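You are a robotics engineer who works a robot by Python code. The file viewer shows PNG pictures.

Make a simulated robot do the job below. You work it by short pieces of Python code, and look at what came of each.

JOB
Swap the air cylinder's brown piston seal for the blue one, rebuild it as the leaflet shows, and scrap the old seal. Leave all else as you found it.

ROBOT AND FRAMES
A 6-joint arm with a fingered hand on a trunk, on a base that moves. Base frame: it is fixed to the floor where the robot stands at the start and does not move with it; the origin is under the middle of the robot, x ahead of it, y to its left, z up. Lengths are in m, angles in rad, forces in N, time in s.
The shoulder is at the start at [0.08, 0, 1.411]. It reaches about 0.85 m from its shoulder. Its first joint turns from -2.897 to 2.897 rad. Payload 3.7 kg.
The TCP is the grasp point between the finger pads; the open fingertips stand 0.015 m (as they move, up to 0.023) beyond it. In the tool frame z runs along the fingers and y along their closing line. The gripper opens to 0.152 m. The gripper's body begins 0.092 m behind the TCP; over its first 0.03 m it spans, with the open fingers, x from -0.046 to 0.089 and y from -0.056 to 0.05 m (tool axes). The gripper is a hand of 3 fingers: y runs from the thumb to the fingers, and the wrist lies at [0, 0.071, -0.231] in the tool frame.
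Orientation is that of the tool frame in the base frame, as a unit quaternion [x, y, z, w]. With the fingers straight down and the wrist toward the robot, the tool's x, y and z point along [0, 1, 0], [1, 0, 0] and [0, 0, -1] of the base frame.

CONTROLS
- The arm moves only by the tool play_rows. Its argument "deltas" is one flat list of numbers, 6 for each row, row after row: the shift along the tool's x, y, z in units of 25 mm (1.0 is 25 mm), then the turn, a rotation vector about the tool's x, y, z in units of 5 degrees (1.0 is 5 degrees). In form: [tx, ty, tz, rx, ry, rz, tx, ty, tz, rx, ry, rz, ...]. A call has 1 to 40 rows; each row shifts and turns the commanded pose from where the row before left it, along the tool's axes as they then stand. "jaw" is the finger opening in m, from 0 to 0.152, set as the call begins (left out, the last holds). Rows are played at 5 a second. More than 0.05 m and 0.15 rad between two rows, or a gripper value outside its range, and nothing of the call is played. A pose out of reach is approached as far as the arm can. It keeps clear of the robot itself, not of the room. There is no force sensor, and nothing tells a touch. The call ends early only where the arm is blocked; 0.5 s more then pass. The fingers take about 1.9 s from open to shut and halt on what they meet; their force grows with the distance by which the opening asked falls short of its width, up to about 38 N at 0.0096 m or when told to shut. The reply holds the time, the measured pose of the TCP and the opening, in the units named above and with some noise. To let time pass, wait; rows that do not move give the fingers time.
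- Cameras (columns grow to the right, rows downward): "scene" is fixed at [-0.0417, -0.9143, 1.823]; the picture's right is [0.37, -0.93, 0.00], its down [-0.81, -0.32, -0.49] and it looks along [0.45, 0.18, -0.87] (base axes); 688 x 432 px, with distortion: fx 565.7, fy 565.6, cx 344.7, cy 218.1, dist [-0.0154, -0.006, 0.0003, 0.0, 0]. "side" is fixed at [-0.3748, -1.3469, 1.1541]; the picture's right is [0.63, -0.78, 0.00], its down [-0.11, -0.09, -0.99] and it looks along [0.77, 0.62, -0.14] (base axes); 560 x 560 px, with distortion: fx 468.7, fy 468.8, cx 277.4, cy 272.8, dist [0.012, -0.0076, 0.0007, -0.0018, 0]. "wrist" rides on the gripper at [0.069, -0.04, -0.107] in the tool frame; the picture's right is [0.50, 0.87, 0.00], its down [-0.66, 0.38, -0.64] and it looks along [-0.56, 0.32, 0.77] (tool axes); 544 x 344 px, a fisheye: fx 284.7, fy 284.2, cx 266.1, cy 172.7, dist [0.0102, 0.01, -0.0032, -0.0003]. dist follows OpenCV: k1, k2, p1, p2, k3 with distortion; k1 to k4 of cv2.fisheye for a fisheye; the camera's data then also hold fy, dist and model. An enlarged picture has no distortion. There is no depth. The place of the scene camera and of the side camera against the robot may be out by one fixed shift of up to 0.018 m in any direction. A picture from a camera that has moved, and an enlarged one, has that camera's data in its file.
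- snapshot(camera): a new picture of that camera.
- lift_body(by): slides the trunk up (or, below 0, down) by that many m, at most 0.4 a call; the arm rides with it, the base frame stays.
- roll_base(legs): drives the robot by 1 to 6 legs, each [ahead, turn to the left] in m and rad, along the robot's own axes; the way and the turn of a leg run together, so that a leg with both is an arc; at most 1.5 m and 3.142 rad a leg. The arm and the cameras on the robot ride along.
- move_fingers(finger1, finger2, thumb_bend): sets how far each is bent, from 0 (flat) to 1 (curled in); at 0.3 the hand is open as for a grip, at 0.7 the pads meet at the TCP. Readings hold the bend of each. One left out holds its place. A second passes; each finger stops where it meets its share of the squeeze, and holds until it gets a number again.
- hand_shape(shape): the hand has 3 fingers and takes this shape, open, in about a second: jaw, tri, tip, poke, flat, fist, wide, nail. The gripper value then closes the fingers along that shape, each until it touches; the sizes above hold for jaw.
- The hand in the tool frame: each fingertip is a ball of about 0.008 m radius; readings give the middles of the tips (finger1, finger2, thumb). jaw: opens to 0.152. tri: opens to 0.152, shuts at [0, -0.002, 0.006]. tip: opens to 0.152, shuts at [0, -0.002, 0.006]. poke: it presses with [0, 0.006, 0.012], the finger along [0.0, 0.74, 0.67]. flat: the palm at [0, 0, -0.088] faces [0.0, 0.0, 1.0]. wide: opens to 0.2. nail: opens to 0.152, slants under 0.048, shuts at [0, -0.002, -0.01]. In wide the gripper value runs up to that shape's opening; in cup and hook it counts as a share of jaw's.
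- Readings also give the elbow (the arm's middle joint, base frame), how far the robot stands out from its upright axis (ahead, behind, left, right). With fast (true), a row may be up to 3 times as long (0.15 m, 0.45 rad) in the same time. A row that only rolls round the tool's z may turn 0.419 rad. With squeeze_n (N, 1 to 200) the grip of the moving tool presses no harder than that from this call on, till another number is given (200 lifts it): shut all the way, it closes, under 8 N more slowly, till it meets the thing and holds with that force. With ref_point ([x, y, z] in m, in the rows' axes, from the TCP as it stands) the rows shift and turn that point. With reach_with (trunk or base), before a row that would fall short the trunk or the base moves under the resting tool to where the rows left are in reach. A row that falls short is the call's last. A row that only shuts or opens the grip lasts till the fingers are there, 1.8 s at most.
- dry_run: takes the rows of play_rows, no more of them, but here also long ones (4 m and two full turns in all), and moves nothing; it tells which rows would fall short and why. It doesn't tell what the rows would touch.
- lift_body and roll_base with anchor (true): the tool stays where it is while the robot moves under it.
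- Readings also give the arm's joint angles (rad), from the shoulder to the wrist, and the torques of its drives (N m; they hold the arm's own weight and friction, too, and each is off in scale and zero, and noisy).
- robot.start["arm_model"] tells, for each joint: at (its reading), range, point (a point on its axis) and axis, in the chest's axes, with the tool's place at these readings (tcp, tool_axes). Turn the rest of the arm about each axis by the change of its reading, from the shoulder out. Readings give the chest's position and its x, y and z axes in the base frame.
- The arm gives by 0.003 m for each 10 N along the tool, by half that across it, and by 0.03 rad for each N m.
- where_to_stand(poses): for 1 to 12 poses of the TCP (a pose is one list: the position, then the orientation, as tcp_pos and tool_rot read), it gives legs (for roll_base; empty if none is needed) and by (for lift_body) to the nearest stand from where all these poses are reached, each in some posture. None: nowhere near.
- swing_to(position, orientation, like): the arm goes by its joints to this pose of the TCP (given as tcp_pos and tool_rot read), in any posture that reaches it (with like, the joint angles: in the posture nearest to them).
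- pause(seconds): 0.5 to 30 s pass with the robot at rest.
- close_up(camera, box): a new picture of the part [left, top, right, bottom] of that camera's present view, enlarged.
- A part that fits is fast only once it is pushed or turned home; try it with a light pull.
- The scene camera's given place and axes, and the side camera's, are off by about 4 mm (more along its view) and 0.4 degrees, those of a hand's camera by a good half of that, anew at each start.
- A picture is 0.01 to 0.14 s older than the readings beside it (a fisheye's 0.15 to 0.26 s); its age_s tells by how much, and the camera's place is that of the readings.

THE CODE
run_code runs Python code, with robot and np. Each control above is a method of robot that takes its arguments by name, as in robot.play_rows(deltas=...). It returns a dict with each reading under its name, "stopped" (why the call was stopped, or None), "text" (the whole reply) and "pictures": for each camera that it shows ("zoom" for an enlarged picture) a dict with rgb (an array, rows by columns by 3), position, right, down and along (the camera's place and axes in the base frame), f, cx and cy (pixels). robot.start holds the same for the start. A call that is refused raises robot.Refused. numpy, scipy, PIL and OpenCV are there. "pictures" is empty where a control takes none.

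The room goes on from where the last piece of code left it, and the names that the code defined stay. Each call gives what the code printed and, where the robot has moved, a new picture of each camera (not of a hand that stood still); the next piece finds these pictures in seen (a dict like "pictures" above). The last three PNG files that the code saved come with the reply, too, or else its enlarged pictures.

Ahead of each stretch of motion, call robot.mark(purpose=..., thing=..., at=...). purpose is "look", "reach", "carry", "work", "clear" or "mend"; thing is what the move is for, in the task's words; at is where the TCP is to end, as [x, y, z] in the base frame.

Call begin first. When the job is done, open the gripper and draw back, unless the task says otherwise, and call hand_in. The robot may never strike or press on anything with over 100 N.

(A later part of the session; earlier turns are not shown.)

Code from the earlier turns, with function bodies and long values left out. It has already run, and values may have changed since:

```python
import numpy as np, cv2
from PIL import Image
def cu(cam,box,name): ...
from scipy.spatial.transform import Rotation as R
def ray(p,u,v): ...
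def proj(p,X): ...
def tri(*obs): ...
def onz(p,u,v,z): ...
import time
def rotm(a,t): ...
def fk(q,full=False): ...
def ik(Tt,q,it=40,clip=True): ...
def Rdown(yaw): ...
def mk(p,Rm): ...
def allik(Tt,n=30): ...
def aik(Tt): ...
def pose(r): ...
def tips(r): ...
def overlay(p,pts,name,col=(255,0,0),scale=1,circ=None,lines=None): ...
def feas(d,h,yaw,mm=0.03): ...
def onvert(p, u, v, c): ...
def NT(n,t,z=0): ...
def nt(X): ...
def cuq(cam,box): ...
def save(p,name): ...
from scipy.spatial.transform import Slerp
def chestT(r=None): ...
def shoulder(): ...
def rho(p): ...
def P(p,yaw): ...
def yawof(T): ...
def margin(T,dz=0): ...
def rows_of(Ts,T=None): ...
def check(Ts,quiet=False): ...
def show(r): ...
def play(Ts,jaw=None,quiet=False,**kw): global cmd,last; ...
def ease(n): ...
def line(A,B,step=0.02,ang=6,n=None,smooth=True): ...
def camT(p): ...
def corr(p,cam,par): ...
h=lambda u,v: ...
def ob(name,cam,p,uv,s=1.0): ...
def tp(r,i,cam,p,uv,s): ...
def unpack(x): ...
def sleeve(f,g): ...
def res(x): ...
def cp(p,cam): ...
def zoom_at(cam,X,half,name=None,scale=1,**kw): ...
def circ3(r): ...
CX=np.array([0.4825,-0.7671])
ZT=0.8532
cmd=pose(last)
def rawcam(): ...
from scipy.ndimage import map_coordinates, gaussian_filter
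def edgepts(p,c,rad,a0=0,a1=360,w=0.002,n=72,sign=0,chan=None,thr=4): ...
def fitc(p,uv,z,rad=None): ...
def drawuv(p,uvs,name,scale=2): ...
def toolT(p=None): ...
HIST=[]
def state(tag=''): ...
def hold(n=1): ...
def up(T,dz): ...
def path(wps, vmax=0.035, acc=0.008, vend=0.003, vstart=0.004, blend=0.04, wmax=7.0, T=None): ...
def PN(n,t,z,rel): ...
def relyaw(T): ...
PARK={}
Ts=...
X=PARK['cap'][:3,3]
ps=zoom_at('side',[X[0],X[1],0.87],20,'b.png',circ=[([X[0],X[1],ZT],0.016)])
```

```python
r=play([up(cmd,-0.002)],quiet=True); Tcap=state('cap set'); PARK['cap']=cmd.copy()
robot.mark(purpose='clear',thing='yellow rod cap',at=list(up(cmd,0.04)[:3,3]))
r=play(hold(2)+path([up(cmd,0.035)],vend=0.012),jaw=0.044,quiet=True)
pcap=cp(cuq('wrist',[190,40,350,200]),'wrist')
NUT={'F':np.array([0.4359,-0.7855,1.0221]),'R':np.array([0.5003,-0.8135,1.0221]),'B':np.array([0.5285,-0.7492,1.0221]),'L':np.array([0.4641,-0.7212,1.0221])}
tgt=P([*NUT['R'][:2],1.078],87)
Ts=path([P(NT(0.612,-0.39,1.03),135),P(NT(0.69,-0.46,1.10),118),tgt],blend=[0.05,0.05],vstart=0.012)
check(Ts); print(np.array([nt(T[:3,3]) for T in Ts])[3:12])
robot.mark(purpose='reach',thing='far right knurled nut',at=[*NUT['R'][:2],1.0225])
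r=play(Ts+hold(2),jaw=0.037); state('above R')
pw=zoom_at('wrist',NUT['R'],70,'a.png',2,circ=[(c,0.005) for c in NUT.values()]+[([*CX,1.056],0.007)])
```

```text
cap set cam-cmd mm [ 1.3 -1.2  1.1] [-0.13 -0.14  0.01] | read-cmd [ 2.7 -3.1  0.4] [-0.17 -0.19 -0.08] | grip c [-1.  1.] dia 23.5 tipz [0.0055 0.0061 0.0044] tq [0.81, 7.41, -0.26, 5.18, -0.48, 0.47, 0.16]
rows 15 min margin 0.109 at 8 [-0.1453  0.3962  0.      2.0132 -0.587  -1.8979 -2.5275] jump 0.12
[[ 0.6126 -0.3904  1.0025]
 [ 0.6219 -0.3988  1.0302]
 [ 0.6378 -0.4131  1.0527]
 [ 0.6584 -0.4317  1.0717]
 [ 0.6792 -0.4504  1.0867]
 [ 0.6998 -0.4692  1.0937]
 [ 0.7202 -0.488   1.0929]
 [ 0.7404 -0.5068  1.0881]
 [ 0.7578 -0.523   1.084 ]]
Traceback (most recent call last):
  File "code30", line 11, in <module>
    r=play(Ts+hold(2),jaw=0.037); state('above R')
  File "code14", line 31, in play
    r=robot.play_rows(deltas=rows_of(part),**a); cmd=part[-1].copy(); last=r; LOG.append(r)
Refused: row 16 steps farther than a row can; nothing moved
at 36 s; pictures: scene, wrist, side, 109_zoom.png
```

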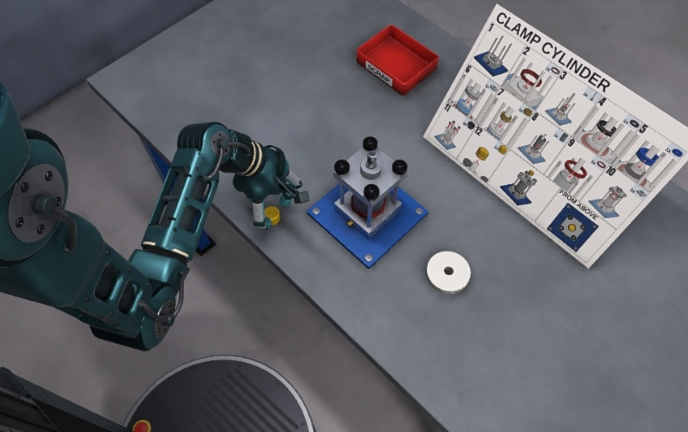

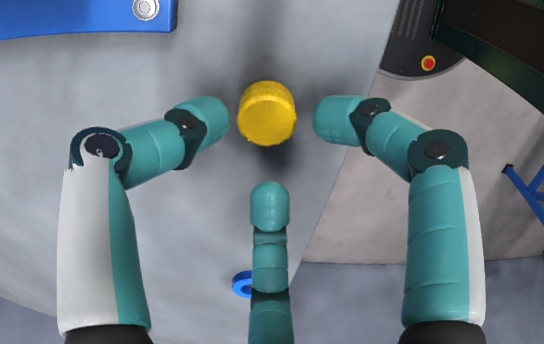

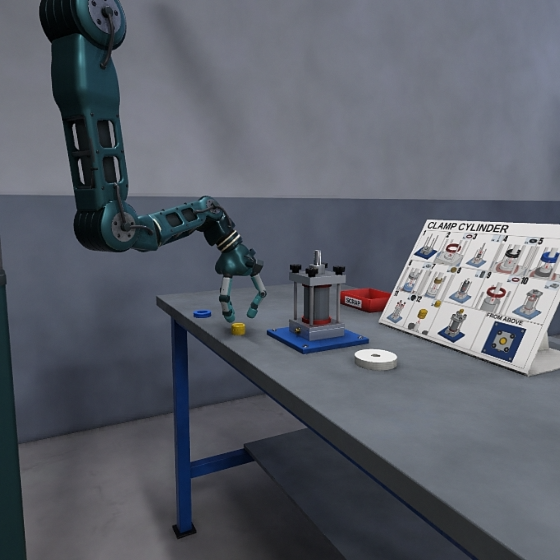

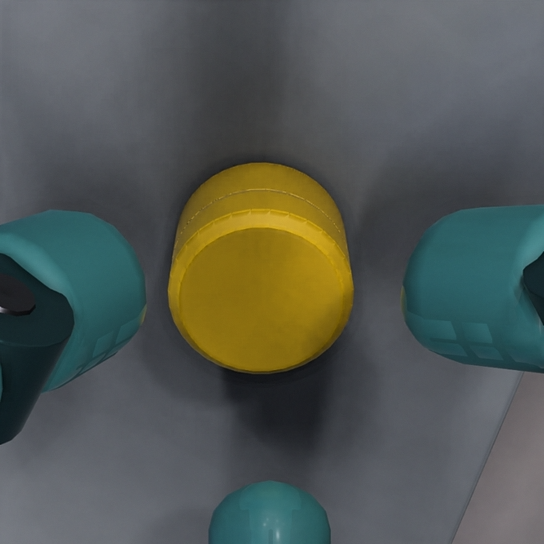

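```python
def stay(Ts,n): return Ts+[Ts[-1].copy() for _ in range(n)]
tgt=P([*NUT['R'][:2],1.078],87)
Ts=path([P(NT(0.612,-0.39,1.03),135),P(NT(0.69,-0.46,1.105),118),tgt],blend=[0.05,0.05],vstart=0.008)
check(Ts)
robot.mark(purpose='reach',thing='far right knurled nut',at=[*NUT['R'][:2],1.0225])
r=play(stay(Ts,3),jaw=0.037); state('above R')
pw=zoom_at('wrist',NUT['R'],80,'a.png',2,circ=[(c,0.005) for c in NUT.values()]+[([*CX,1.056],0.007)])
```

```text
rows 15 min margin 0.097 at 8 [-0.1543  0.3943  0.      2.0341 -0.5854 -1.9104 -2.5442] jump 0.12
t 39.8 tcp [ 0.5016 -0.8134  1.0775] yaw 86.91 err mm [ 1.3  0.1 -0.5] deg [-0.24 -0.22 -0.09] w 0.0365 bend [0.61, 0.6, 0.6] chest z 1.4543 stop None
above R cam-cmd mm [-0.  -0.5 -0.9] [-0.28 -0.17  0.04] | read-cmd [ 1.3  0.1 -0.5] [-0.24 -0.22 -0.09] | grip c [0.3 0. ] dia 36.9 tipz [0.0061 0.0058 0.0059] tq [1.12, 17.15, 0.12, 4.08, -0.46, 0.48, 0.11]
at 40 s; pictures: scene, wrist, side, a.png
```

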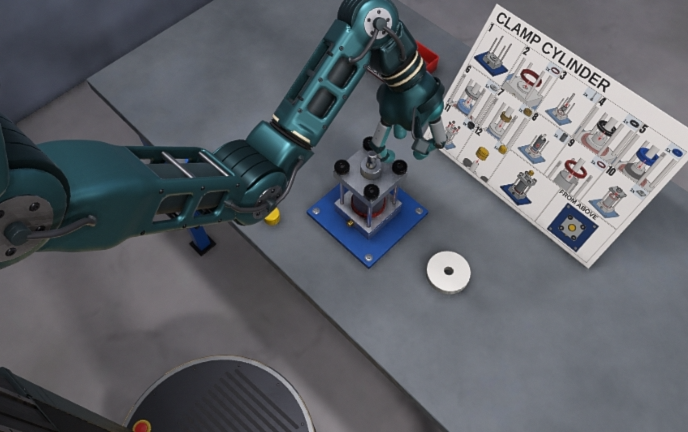

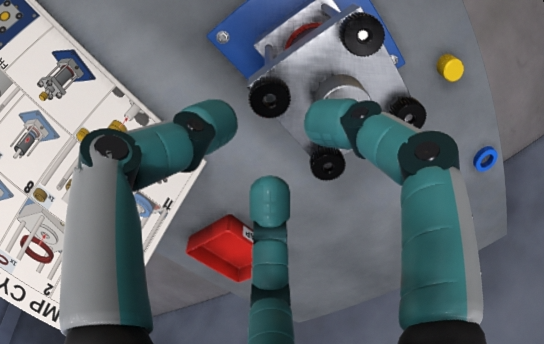

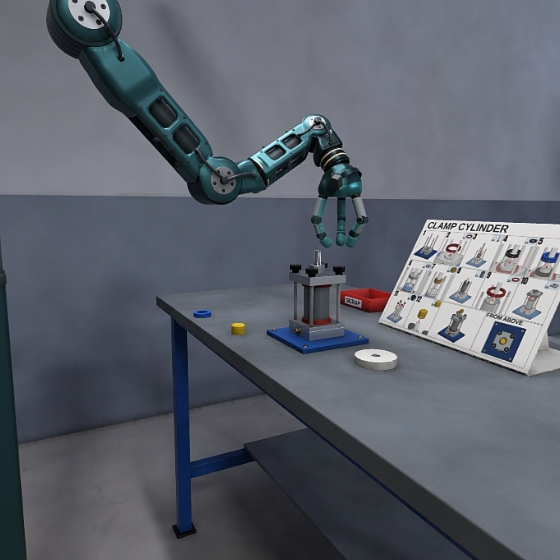

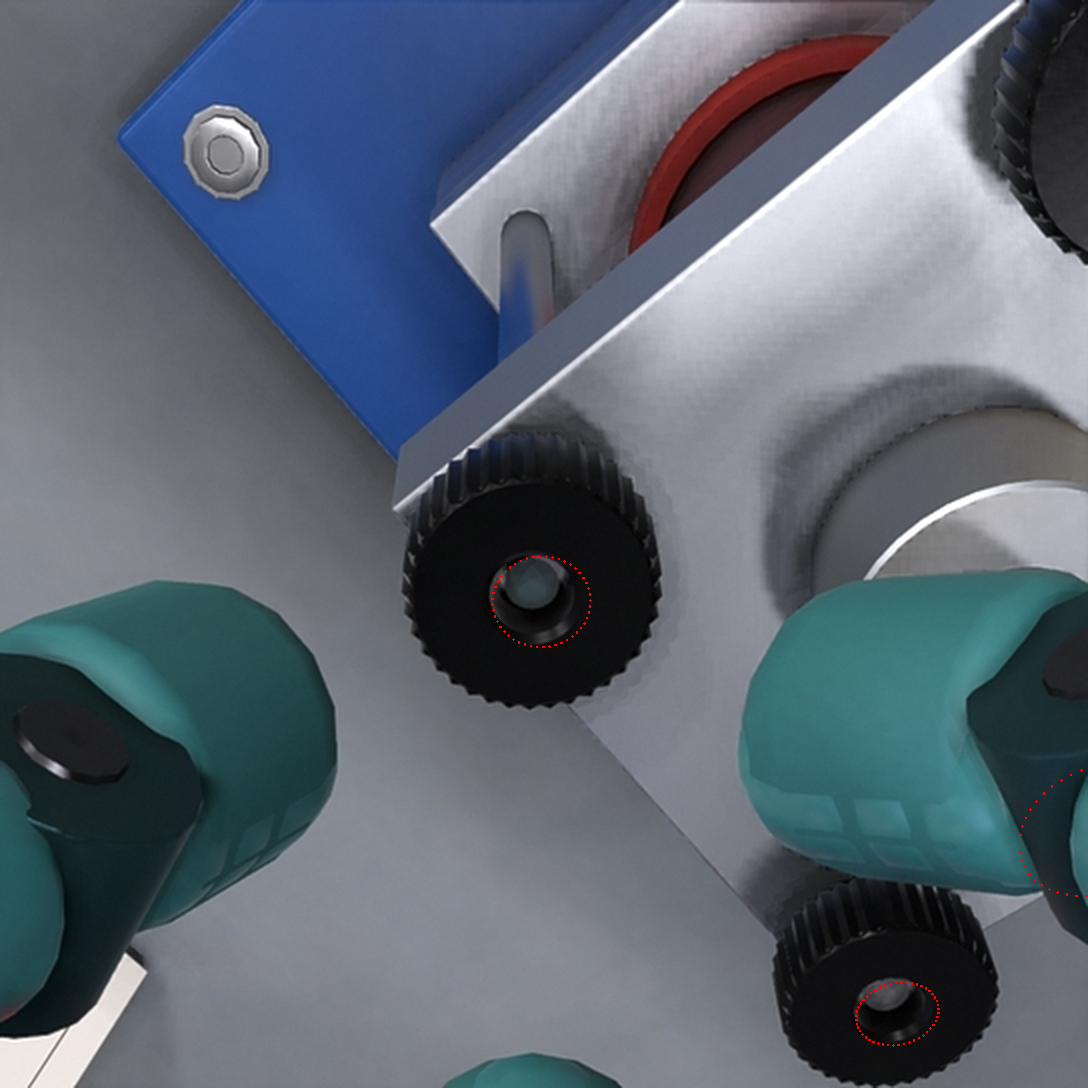

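```python
wR0=cuq('wrist',[205,0,420,200]); TR0=toolT()
NUT['R'][:2]=onz(pw,*h(533,597),1.0221)[:2]; print(NUT['R'])
Ts=path([(P([*NUT['R'][:2],1.04],87),0.015),(P([*NUT['R'][:2],1.0228],87),0.006)])
r=play(stay(Ts,1)); state('at R')
pw=zoom_at('wrist',NUT['R'],80,'a.png',2,circ=[(c,0.005) for c in NUT.values()]+[([*CX,1.056],0.007)])
ps=zoom_at('side',NUT['R'],25,'b.png'); pc=zoom_at('scene',NUT['R'],30,'c.png')
```

```text
[ 0.5002 -0.8146  1.0221]
t 41.7 tcp [ 0.5006 -0.8161  1.0232] yaw 86.91 err mm [ 0.4 -1.5  0.4] deg [-0.24 -0.22 -0.09] w 0.0365 bend [0.61, 0.6, 0.6] chest z 1.4543 stop None
at R cam-cmd mm [ 0.3  1.3 -0.8] [-0.25 -0.03  0.17] | read-cmd [ 0.4 -1.5  0.4] [-0.24 -0.22 -0.09] | grip c [0.3 0. ] dia 36.9 tipz [0.0061 0.0058 0.0059] tq [0.73, 15.6, -0.32, 5.29, -0.51, 0.37, 0.16]
at 42 s; pictures: scene, wrist, side, a.png, b.png, c.png
```

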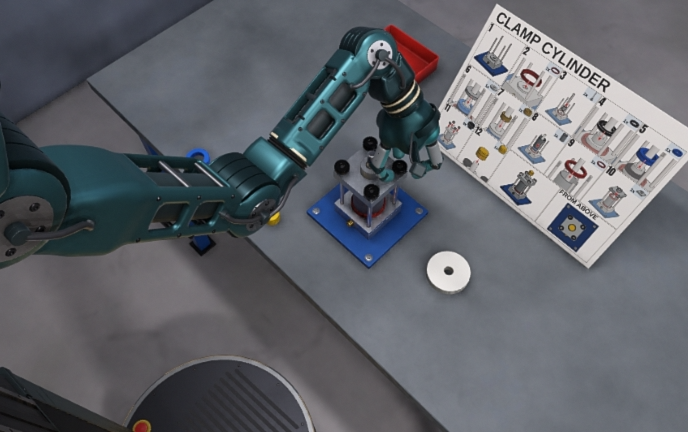

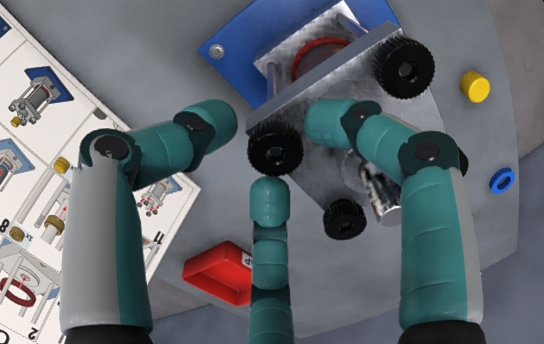

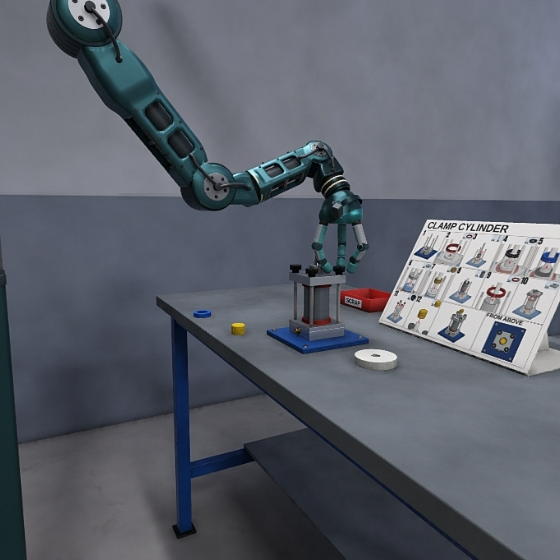

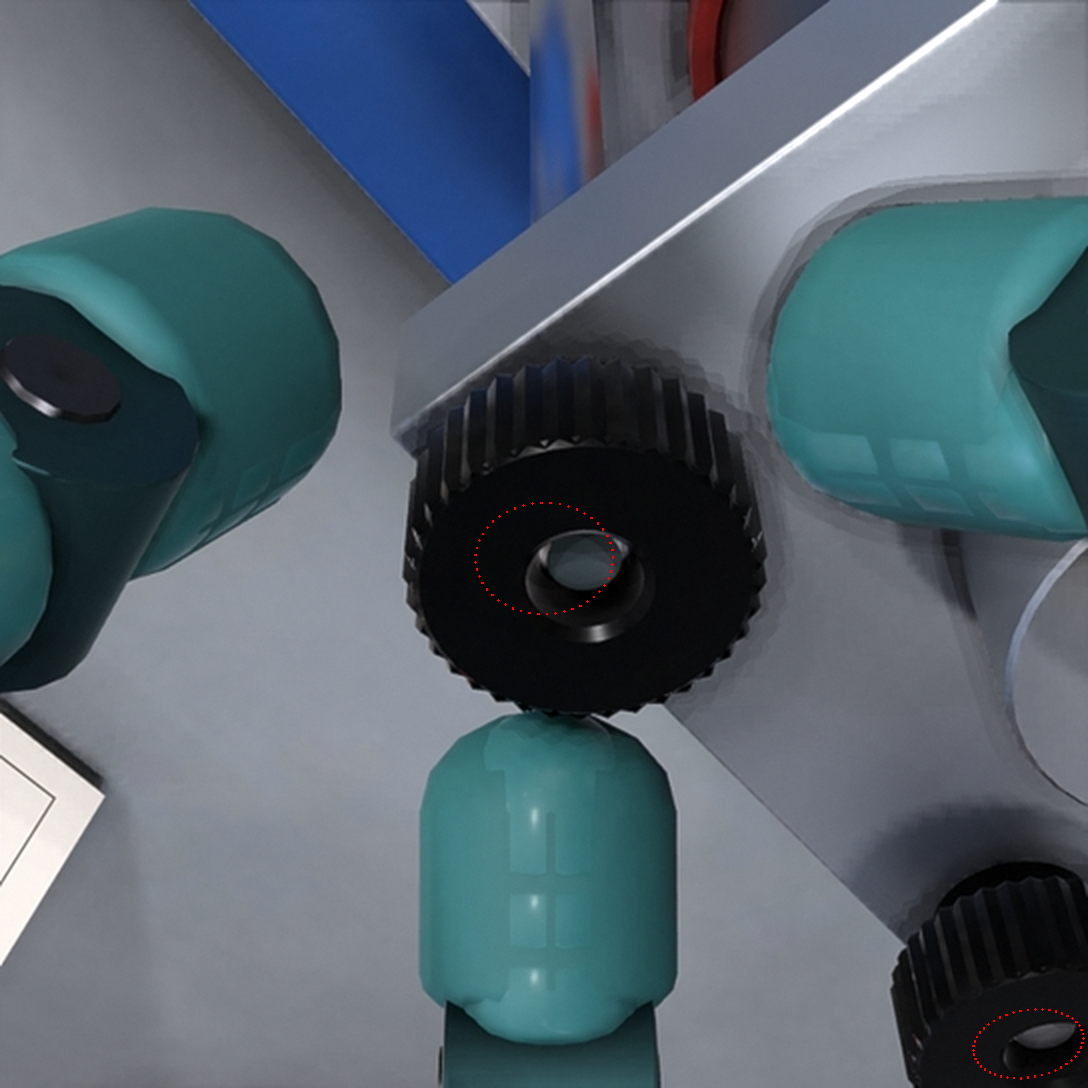

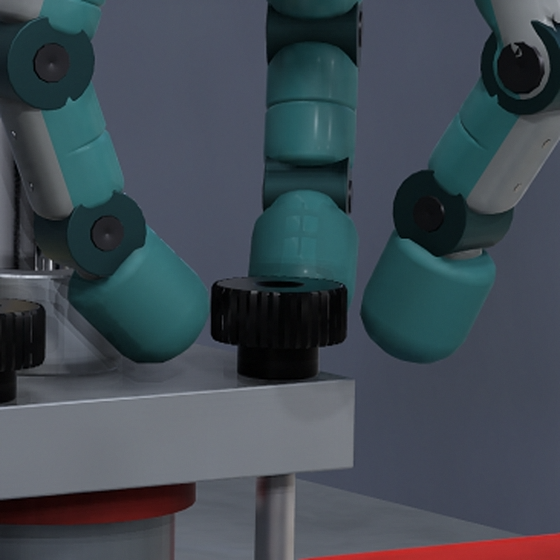

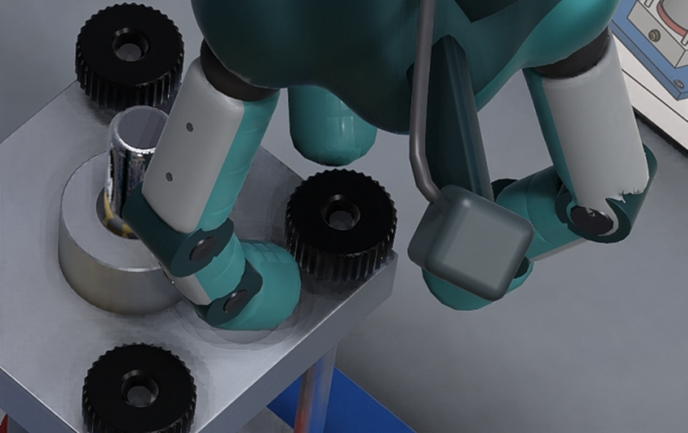

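```python
def nutpx(name=None):
    p=zoom_at('wrist',NUT['R'],50,name,1,circ=[(NUT['R'],0.005)])
    uv=edgepts(p,NUT['R'],0.0135,w=0.005,chan=[1,1,1],sign=1,thr=8,a0=yawof(cmd)-150,a1=yawof(cmd)+30)
    print('tool',toolT()[:3,3],'nut',fitc(p,uv,1.0221,0.0133)[0][:2])
nutpx('a.png'); time.sleep(1.0); nutpx()
for i in range(3):
    last=robot.pause(seconds=0.5); print(last['time_s'],last['tcp_pos'],last['chest position']); nutpx('b.png')
```

```text
tool [ 0.5005 -0.8132  1.022 ] nut [ 0.5003 -0.8111]
tool [ 0.5005 -0.8132  1.022 ] nut [ 0.5003 -0.8111]
42.2 [0.5005, -0.8162, 1.0233] [-0.0084, -0.549, 1.4543]
tool [ 0.5003 -0.8134  1.022 ] nut [ 0.5002 -0.8111]
42.7 [0.5004, -0.8162, 1.0232] [-0.0084, -0.5491, 1.4543]
tool [ 0.5003 -0.8134  1.022 ] nut [ 0.5003 -0.8112]
43.2 [0.5005, -0.8162, 1.0233] [-0.0084, -0.5491, 1.4543]
tool [ 0.5003 -0.8134  1.022 ] nut [ 0.5002 -0.8112]
at 43 s; pictures: scene, wrist, side, a.png, b.png
```

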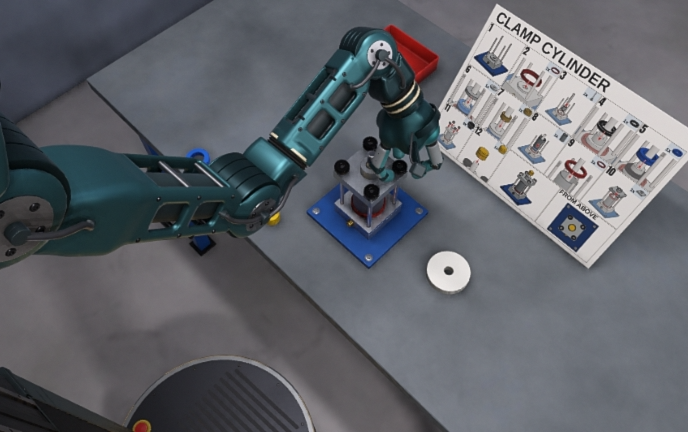

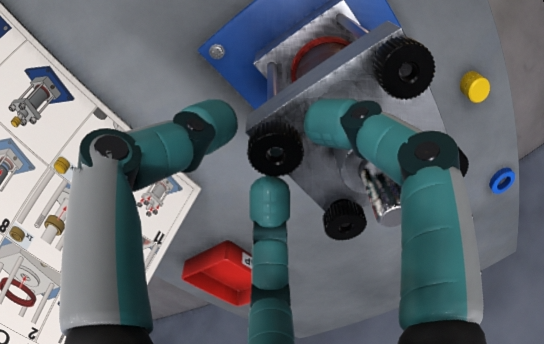

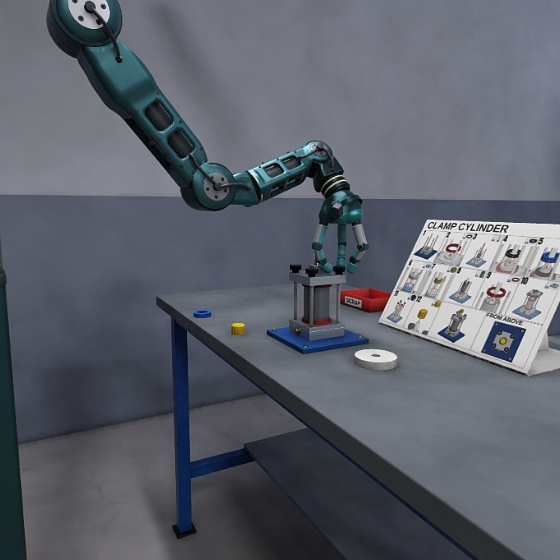

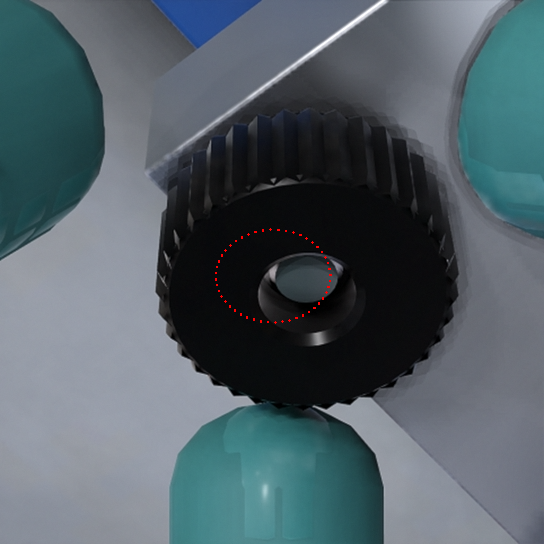

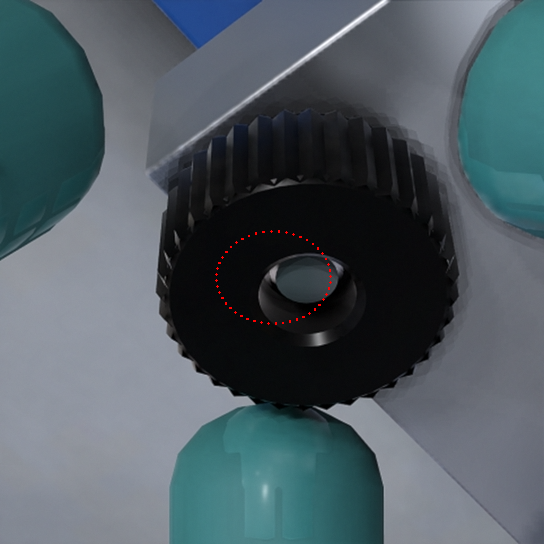

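```python
def jfk(r): return chestT(r)@fk(np.array(r['joint angles']))
for tag,c_,T_,U_,r_ in HIST:
    J=jfk(r_); print('%-12s'%tag,'cam',np.round((T_[:3,3]-c_[:3,3])*1000,1),'read',np.round((U_[:3,3]-c_[:3,3])*1000,1),'fk',np.round((J[:3,3]-c_[:3,3])*1000,1),np.round(np.degrees(R.from_matrix(J[:3,:3]@c_[:3,:3].T).as_rotvec()),2))
sR0=cuq('side',[320,252,360,292]); wR1=cuq('wrist',[205,80,345,220])
robot.mark(purpose='work',thing='unscrew the far right nut',at=list(cmd[:3,3]))
r=play(hold(1),jaw=0.0,squeeze_n=35); state('grip R'); print(r['fingertips'])
nutpx('a.png'); wR2=cuq('wrist',[205,80,345,220]); ps=zoom_at('side',NUT['R'],25,'b.png')
```

```text
above cap    cam [-2.5 -1.3 -0.6] read [-0.8 -1.9 -0.1] fk [-1.1  0.3  0.2] [ 0.08 -0.29  0.13]
around cap   cam [-2.5 -1.1 -0.5] read [-1.3 -2.9 -0.1] fk [-1.3 -0.8 -0.6] [ 0.13 -0.14  0.09]
grip         cam [-2.7 -1.2 -0.5] read [-1.5 -3.  -0.1] fk [-1.1 -1.1 -0.1] [ 0.07 -0.3   0.11]
pull         cam [ 0.9 -1.1 -0.4] read [ 3.3 -0.9 -0.1] fk [ 3.9 -1.5 -0.6] [ 0.05 -0.01  0.12]
pull         cam [ 0.8  0.4 -1.2] read [ 1.3 -1.   0.5] fk [ 3.  -1.2  0.6] [ 0.   -0.11  0.02]
pull         cam [ 0.2 -0.8 -0.5] read [ 1.4 -1.1  0.1] fk [ 3.3 -1.1  0.8] [-0.01 -0.2   0.14]
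cap down     cam [ 1.9 -3.1  0.8] read [ 1.8 -2.3  1.3] fk [ 1.9 -1.5 -0.7] [-0.1 -0.1 -0.2]
cap set      cam [ 1.3 -1.2  1.1] read [ 2.7 -3.1  0.4] fk [ 2.  -1.6 -0.4] [-0.14 -0.17 -0.17]
above R      cam [-0.  -0.5 -0.9] read [ 1.3  0.1 -0.5] fk [ 0.4  2.  -0.4] [-0.27 -0.2  -0.01]
at R         cam [ 0.3  1.3 -0.8] read [ 0.4 -1.5  0.4] fk [ 0.7  0.3 -1.4] [-0.17 -0.16  0.04]
t 45.5 tcp [ 0.5017 -0.8169  1.0207] yaw 87.02 err mm [ 1.5 -2.3 -2.1] deg [-0.12 -0.23  0.02] w 0.02 bend [0.65, 0.65, 0.66] chest z 1.455 stop None
grip R cam-cmd mm [-1.5 -1.7 -2.3] [-0.1  -0.04  0.03] | read-cmd [ 1.5 -2.3 -2.1] [-0.12 -0.23  0.02] | grip c [-1.2  3.3] dia 18.6 tipz [0.0059 0.006  0.0039] tq [-0.13, 18.23, -0.26, 5.38, -0.35, 0.28, 0.18]
[[0.0152, 0.0088, 0.0059], [-0.0171, 0.0101, 0.006], [-0.0002, -0.014, 0.0039]]
tool [ 0.4987 -0.8162  1.0205] nut [ 0.4977 -0.8138]
at 45 s; pictures: scene, wrist, side, a.png, b.png
```

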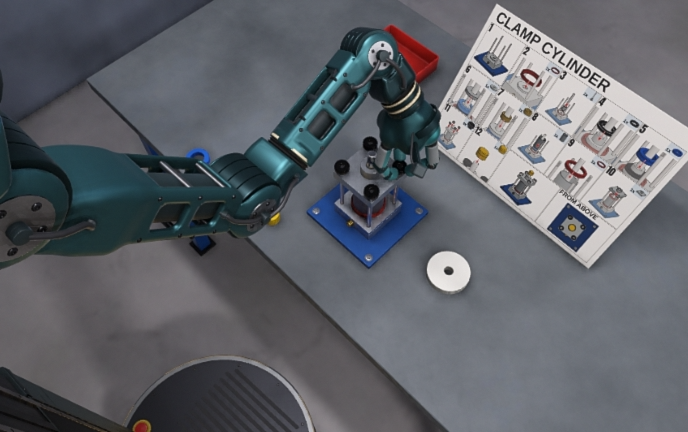

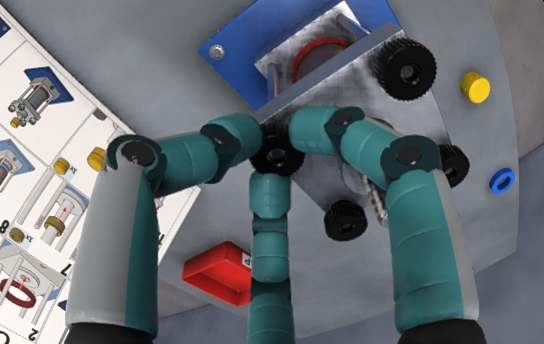

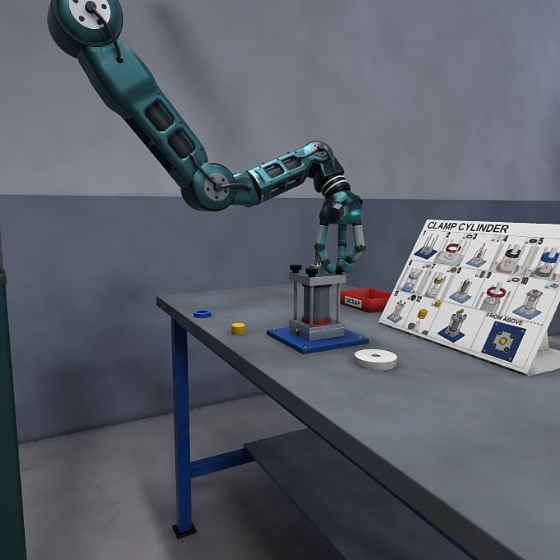

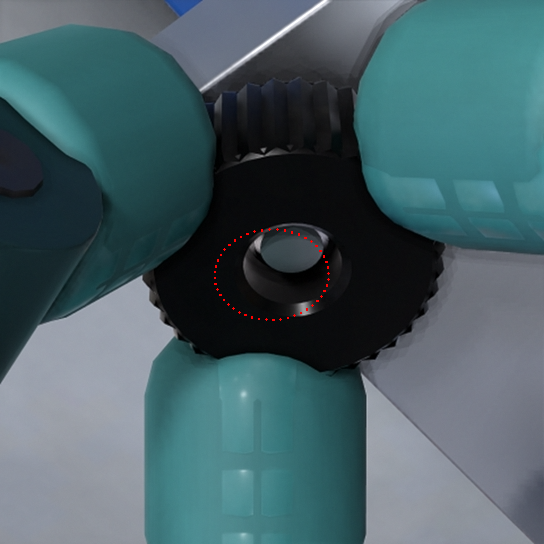

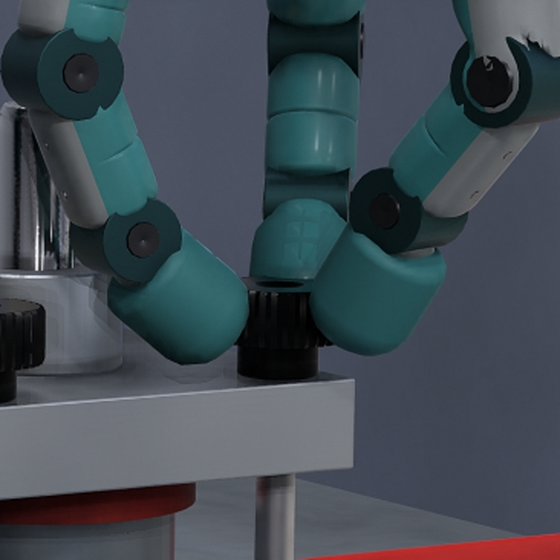

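```python
def turn(T,c,deg,dz=0,n=None,step=8.0):
    n=n or int(np.ceil(abs(deg)/step*1.15)); out=[]
    for s in ease(n):
        Rz=rotm(np.array([0,0,1.]),np.radians(deg*s)); U=np.eye(4); U[:3,:3]=Rz@T[:3,:3]
        U[:3,3]=np.r_[c[:2],0]+Rz@(T[:3,3]-np.r_[c[:2],0])+[0,0,dz*s]; out.append(U)
    return out
cR=(cmd@np.array([0.0,0.002,0,1]))[:3]; print(cR)
Ts=turn(cmd,cR,50); check(Ts)
r=play(Ts); state('turned R'); print(r['fingertips'])
nutpx('a.png'); wR3=cuq('wrist',[205,80,345,220]); ps=zoom_at('side',NUT['R'],25,'b.png')
```

```text
[ 0.5003 -0.8126  1.0228]
rows 8 min margin 0.122 at 7 [ 0.1214  0.4423  0.      1.6179 -0.1898 -1.3858 -2.8799] jump 0.13
t 47.6 tcp [ 0.5037 -0.8166  1.0214] yaw 137.03 err mm [ 2.  -2.7 -1.4] deg [ 0.15 -0.06  0.03] w 0.0199 bend [0.65, 0.65, 0.66] chest z 1.4551 stop None
turned R cam-cmd mm [ 1.3 -1.8 -1.1] [0.18 0.01 0.1 ] | read-cmd [ 2.  -2.7 -1.4] [ 0.15 -0.06  0.03] | grip c [-0.5  3.7] dia 17.0 tipz [0.0059 0.0056 0.0047] tq [-0.14, 18.67, -0.01, 6.99, 0.34, 1.29, 0.44]
[[0.0152, 0.0088, 0.0059], [-0.016, 0.0092, 0.0056], [-0.0011, -0.0128, 0.0047]]
tool [ 0.5031 -0.8158  1.0217] nut [ 0.5007 -0.8138]
at 48 s; pictures: scene, wrist, side, a.png, b.png
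```

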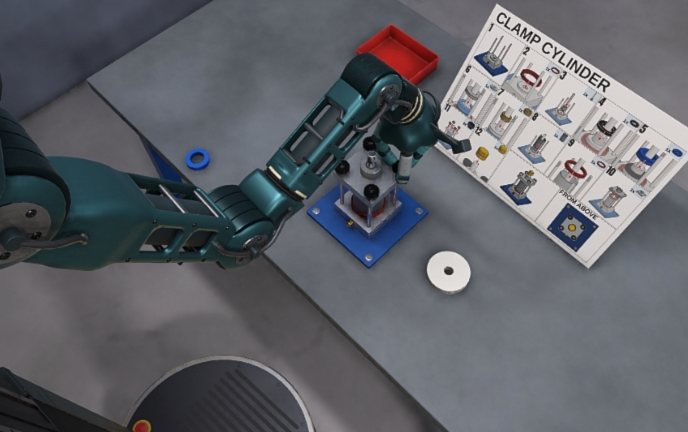

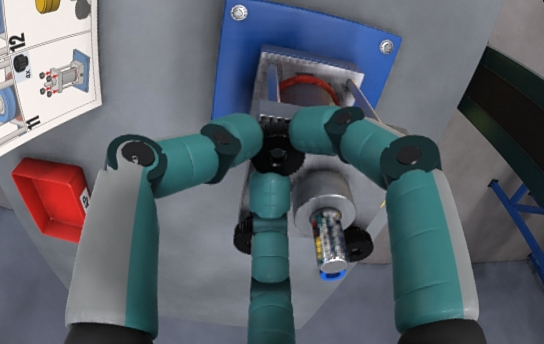

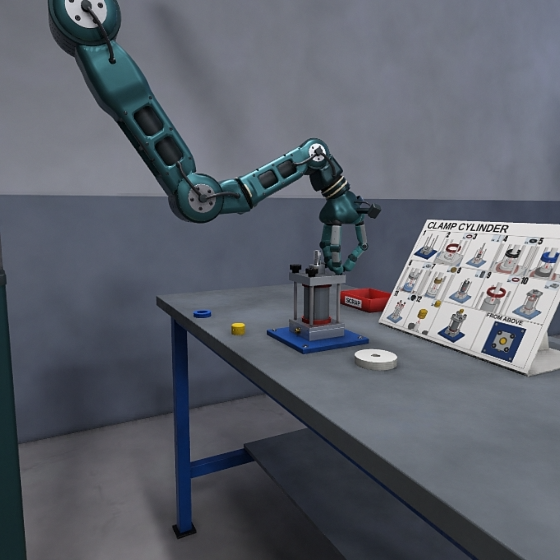

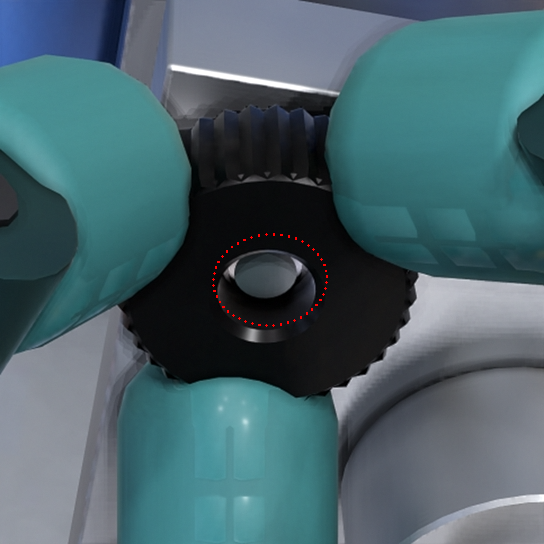

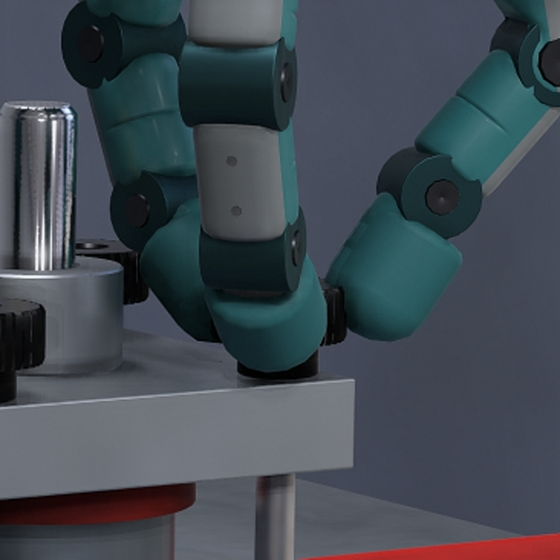

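```python
Tb=P([cR[0],cR[1],1.0225],87)
r=play(hold(2)+line(cmd,Tb,n=5),jaw=0.035); state('back R')
sR1=cuq('side',[320,252,360,292])
Image.fromarray(np.hstack([sR0['rgb'],sR1['rgb']])).save('b.png')
nutpx('a.png')
def prof(p,u0,u1,v0,v1): return p['rgb'][v0:v1,u0:u1].astype(float).mean((1,2))
```

```text
t 50.6 tcp [ 0.5024 -0.8129  1.025 ] yaw 87.02 err mm [ 2.1 -0.3  2.5] deg [0.   0.   0.02] w 0.0361 bend [0.61, 0.61, 0.6] chest z 1.4547 stop None
back R cam-cmd mm [ 0.7 -0.7  0.3] [-0.23  0.08 -0.05] | read-cmd [ 2.1 -0.3  2.5] [0.   0.   0.02] | grip c [0.5 0. ] dia 35.0 tipz [0.0058 0.006  0.0057] tq [1.09, 17.0, -0.17, 4.75, -0.47, 0.38, 0.05]
tool [ 0.501  -0.8133  1.0228] nut [ 0.4984 -0.8135]
at 51 s; pictures: scene, wrist, side, b.png, a.png
```

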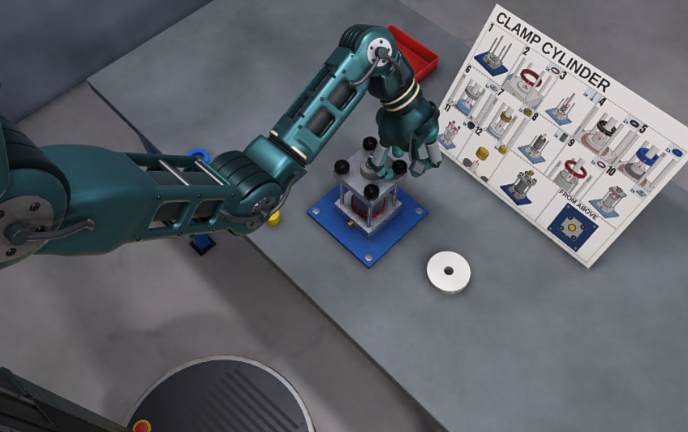

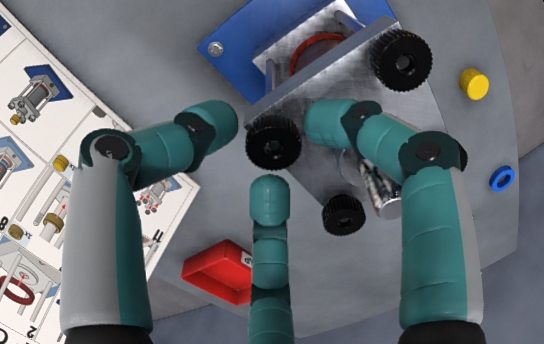

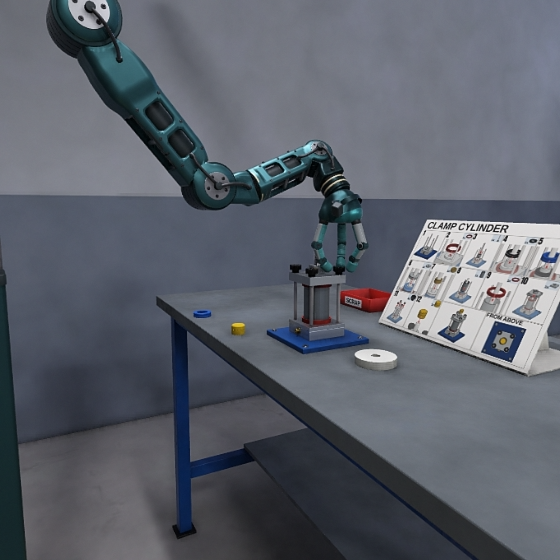

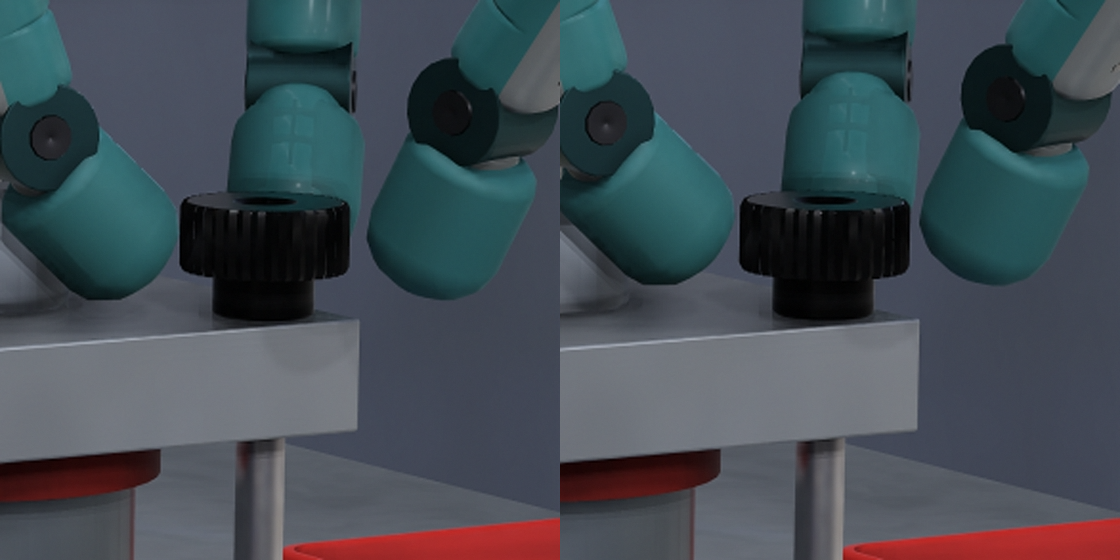

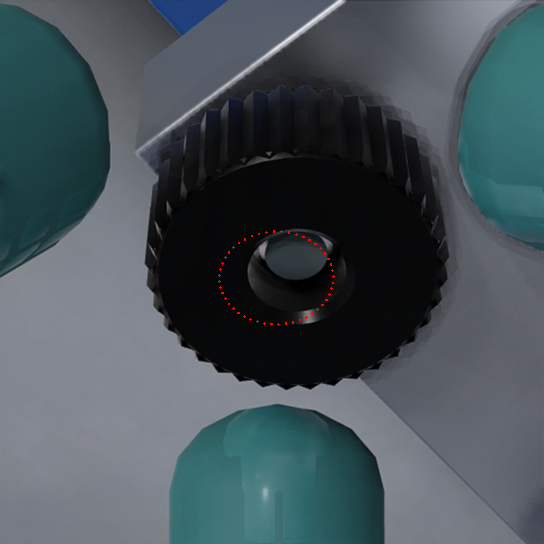

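```python
def edge1(y,sign):
    g=np.gradient(gaussian_filter(y,1.0))*sign; i=int(np.argmax(g)); w=np.clip(g[max(i-4,0):i+5],0,None); return float((w*np.arange(max(i-4,0),max(i-4,0)+len(w))).sum()/w.sum())
def nutrise(p):
    a=260+0; 
    return [round(x,2) for x in (305+edge1(prof(p,250,280,305,328),1),262+edge1(prof(p,190,205,262,290),1),262+edge1(prof(p,322,338,262,290),1),183+edge1(prof(p,195,215,183,205),-1))]
print(nutrise(sR0),nutrise(sR1),sR0['f']/1.04/1000)
a=np.hstack([sR0['rgb'][180:340,170:360],sR1['rgb'][180:340,170:360]]); a=(255*(a/255.)**0.5).astype(np.uint8)
Image.fromarray(a).resize((1140,480),Image.LANCZOS).save('a.png')
print(prof(sR0,250,280,310,326).round(),prof(sR1,250,280,310,326).round())
```

```text
[325.34, 274.65, 277.21, 192.63] [325.45, 273.76, 276.43, 191.81] 6.299903846153846
[ 5.  5.  5.  5.  5.  5.  5.  5.  4.  0.  5. 23. 33. 30. 32. 39.] [ 6.  5.  5.  5.  5.  6.  5.  2.  3.  7. 17. 27. 32. 31. 35. 44.]
at 51 s; pictures: a.png
```

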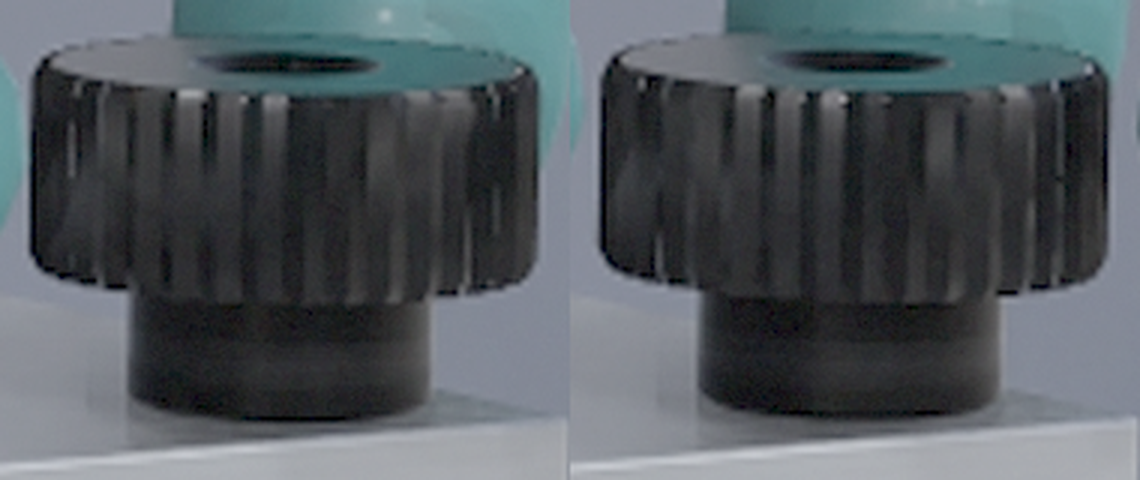

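```python
def npose(c,yaw,off,k,z):
    a=np.radians(yaw+120*k); return P([c[0]-off*np.cos(a),c[1]-off*np.sin(a),z],yaw)
def nturn(c,y0,y1,off,k,z0,z1,step=9.0):
    n=int(np.ceil(abs(y1-y0)/step*1.1)); return [npose(c,y0+s*(y1-y0),off,k,z0+s*(z1-z0)) for s in ease(n)]
def fixrows(Ts,lim=8.4):
    return Ts
cR=np.array([0.4997,-0.8126]); ZN=1.0215; y0,y1=80.5,141.5
check(nturn(cR,y0,y1,0.005,0,ZN,ZN,7.5))
robot.mark(purpose='work',thing='unscrew the far right nut',at=[*cR,ZN])
r=play(line(cmd,npose(cR,y0,0.005,0,ZN),n=2),jaw=0.039,quiet=True)
ims=[]
for i in range(3):
    r=play(hold(1)+nturn(cR,y0,y1,0.005,0,ZN,ZN+0.001,7.5),jaw=0.0,squeeze_n=16,quiet=True); state('end')
    e=cuq('side',[320,252,360,292]); ew=cuq('wrist',[180,60,380,260])
    r=play(hold(1)+nturn(cR,y1,y0,0.005,0,ZN+0.001,ZN,7.5),jaw=0.039,quiet=True); state('start')
    s=cuq('side',[320,252,360,292]); print(r['time_s'],nutrise(s))
Image.fromarray(np.hstack([e['rgb'],s['rgb']])).save('b.png'); Image.fromarray(np.hstack([ew['rgb'],cuq('wrist',[180,60,380,260])['rgb']])).save('a.png')
```

```text
rows 9 min margin 0.038 at 8 [ 0.1387  0.4484  0.      1.6015 -0.1286 -1.3631 -2.9636] jump 0.14
end cam-cmd mm [ 3.6 -0.4 -0.1] [-0.09 -0.09 -0.16] | read-cmd [ 4.8 -1.7  0.7] [-0.16 -0.2  -0.32] | grip c [0.3 6.3] dia 19.9 tipz [0.0048 0.0062 0.0053] tq [2.34, 14.8, -0.14, 5.21, -0.5, -0.22, -0.25]
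start cam-cmd mm [-0.2  0.9  1.3] [-0.03 -0.02 -0.06] | read-cmd [ 1.9 -0.5  1.3] [-0.12 -0.1  -0.14] | grip c [-0.2  0. ] dia 40.8 tipz [0.0065 0.0056 0.006 ] tq [0.66, 16.45, -0.09, 4.51, -0.54, 0.29, 0.22]
58.7 [325.29, 272.42, 275.1, 202.73]
end cam-cmd mm [ 2.8 -0.  -1. ] [-0.32  0.08 -0.31] | read-cmd [ 2.9 -0.7 -0.5] [-0.26  0.   -0.32] | grip c [-0.1  6.1] dia 19.4 tipz [0.0054 0.0057 0.0053] tq [0.85, 15.22, -0.41, 5.57, -0.24, 0.43, 0.18]
start cam-cmd mm [-0.4 -1.3 -1.1] [-0.3  -0.25 -0.04] | read-cmd [ 1.3 -1.7  0.8] [-0.27 -0.44  0.21] | grip c [-0.4  0. ] dia 39.1 tipz [0.0052 0.0061 0.0065] tq [0.48, 17.23, -0.26, 4.59, -0.55, 0.1, 0.14]
65.8 [325.37, 271.14, 274.07, 202.14]
end cam-cmd mm [ 2.3 -2.1 -1.6] [-0.4  -0.11  0.  ] | read-cmd [ 3.  -3.4 -1.8] [-0.21 -0.1   0.04] | grip c [-1.1  8.1] dia 20.3 tipz [0.0049 0.005  0.0051] tq [0.92, 14.61, -0.22, 5.45, -0.01, -0.33, 0.03]
start cam-cmd mm [ 1.  -0.7 -0.4] [ 0.07 -0.14 -0.11] | read-cmd [ 2.  -2.7  0.4] [ 0.1  -0.24 -0.02] | grip c [-0.9 -0.4] dia 39.3 tipz [0.0055 0.0065 0.006 ] tq [1.58, 17.19, 0.01, 4.16, -0.44, 0.29, 0.03]
73.0 [325.53, 269.82, 272.6, 201.19]
at 73 s; pictures: scene, wrist, side, b.png, a.png
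```

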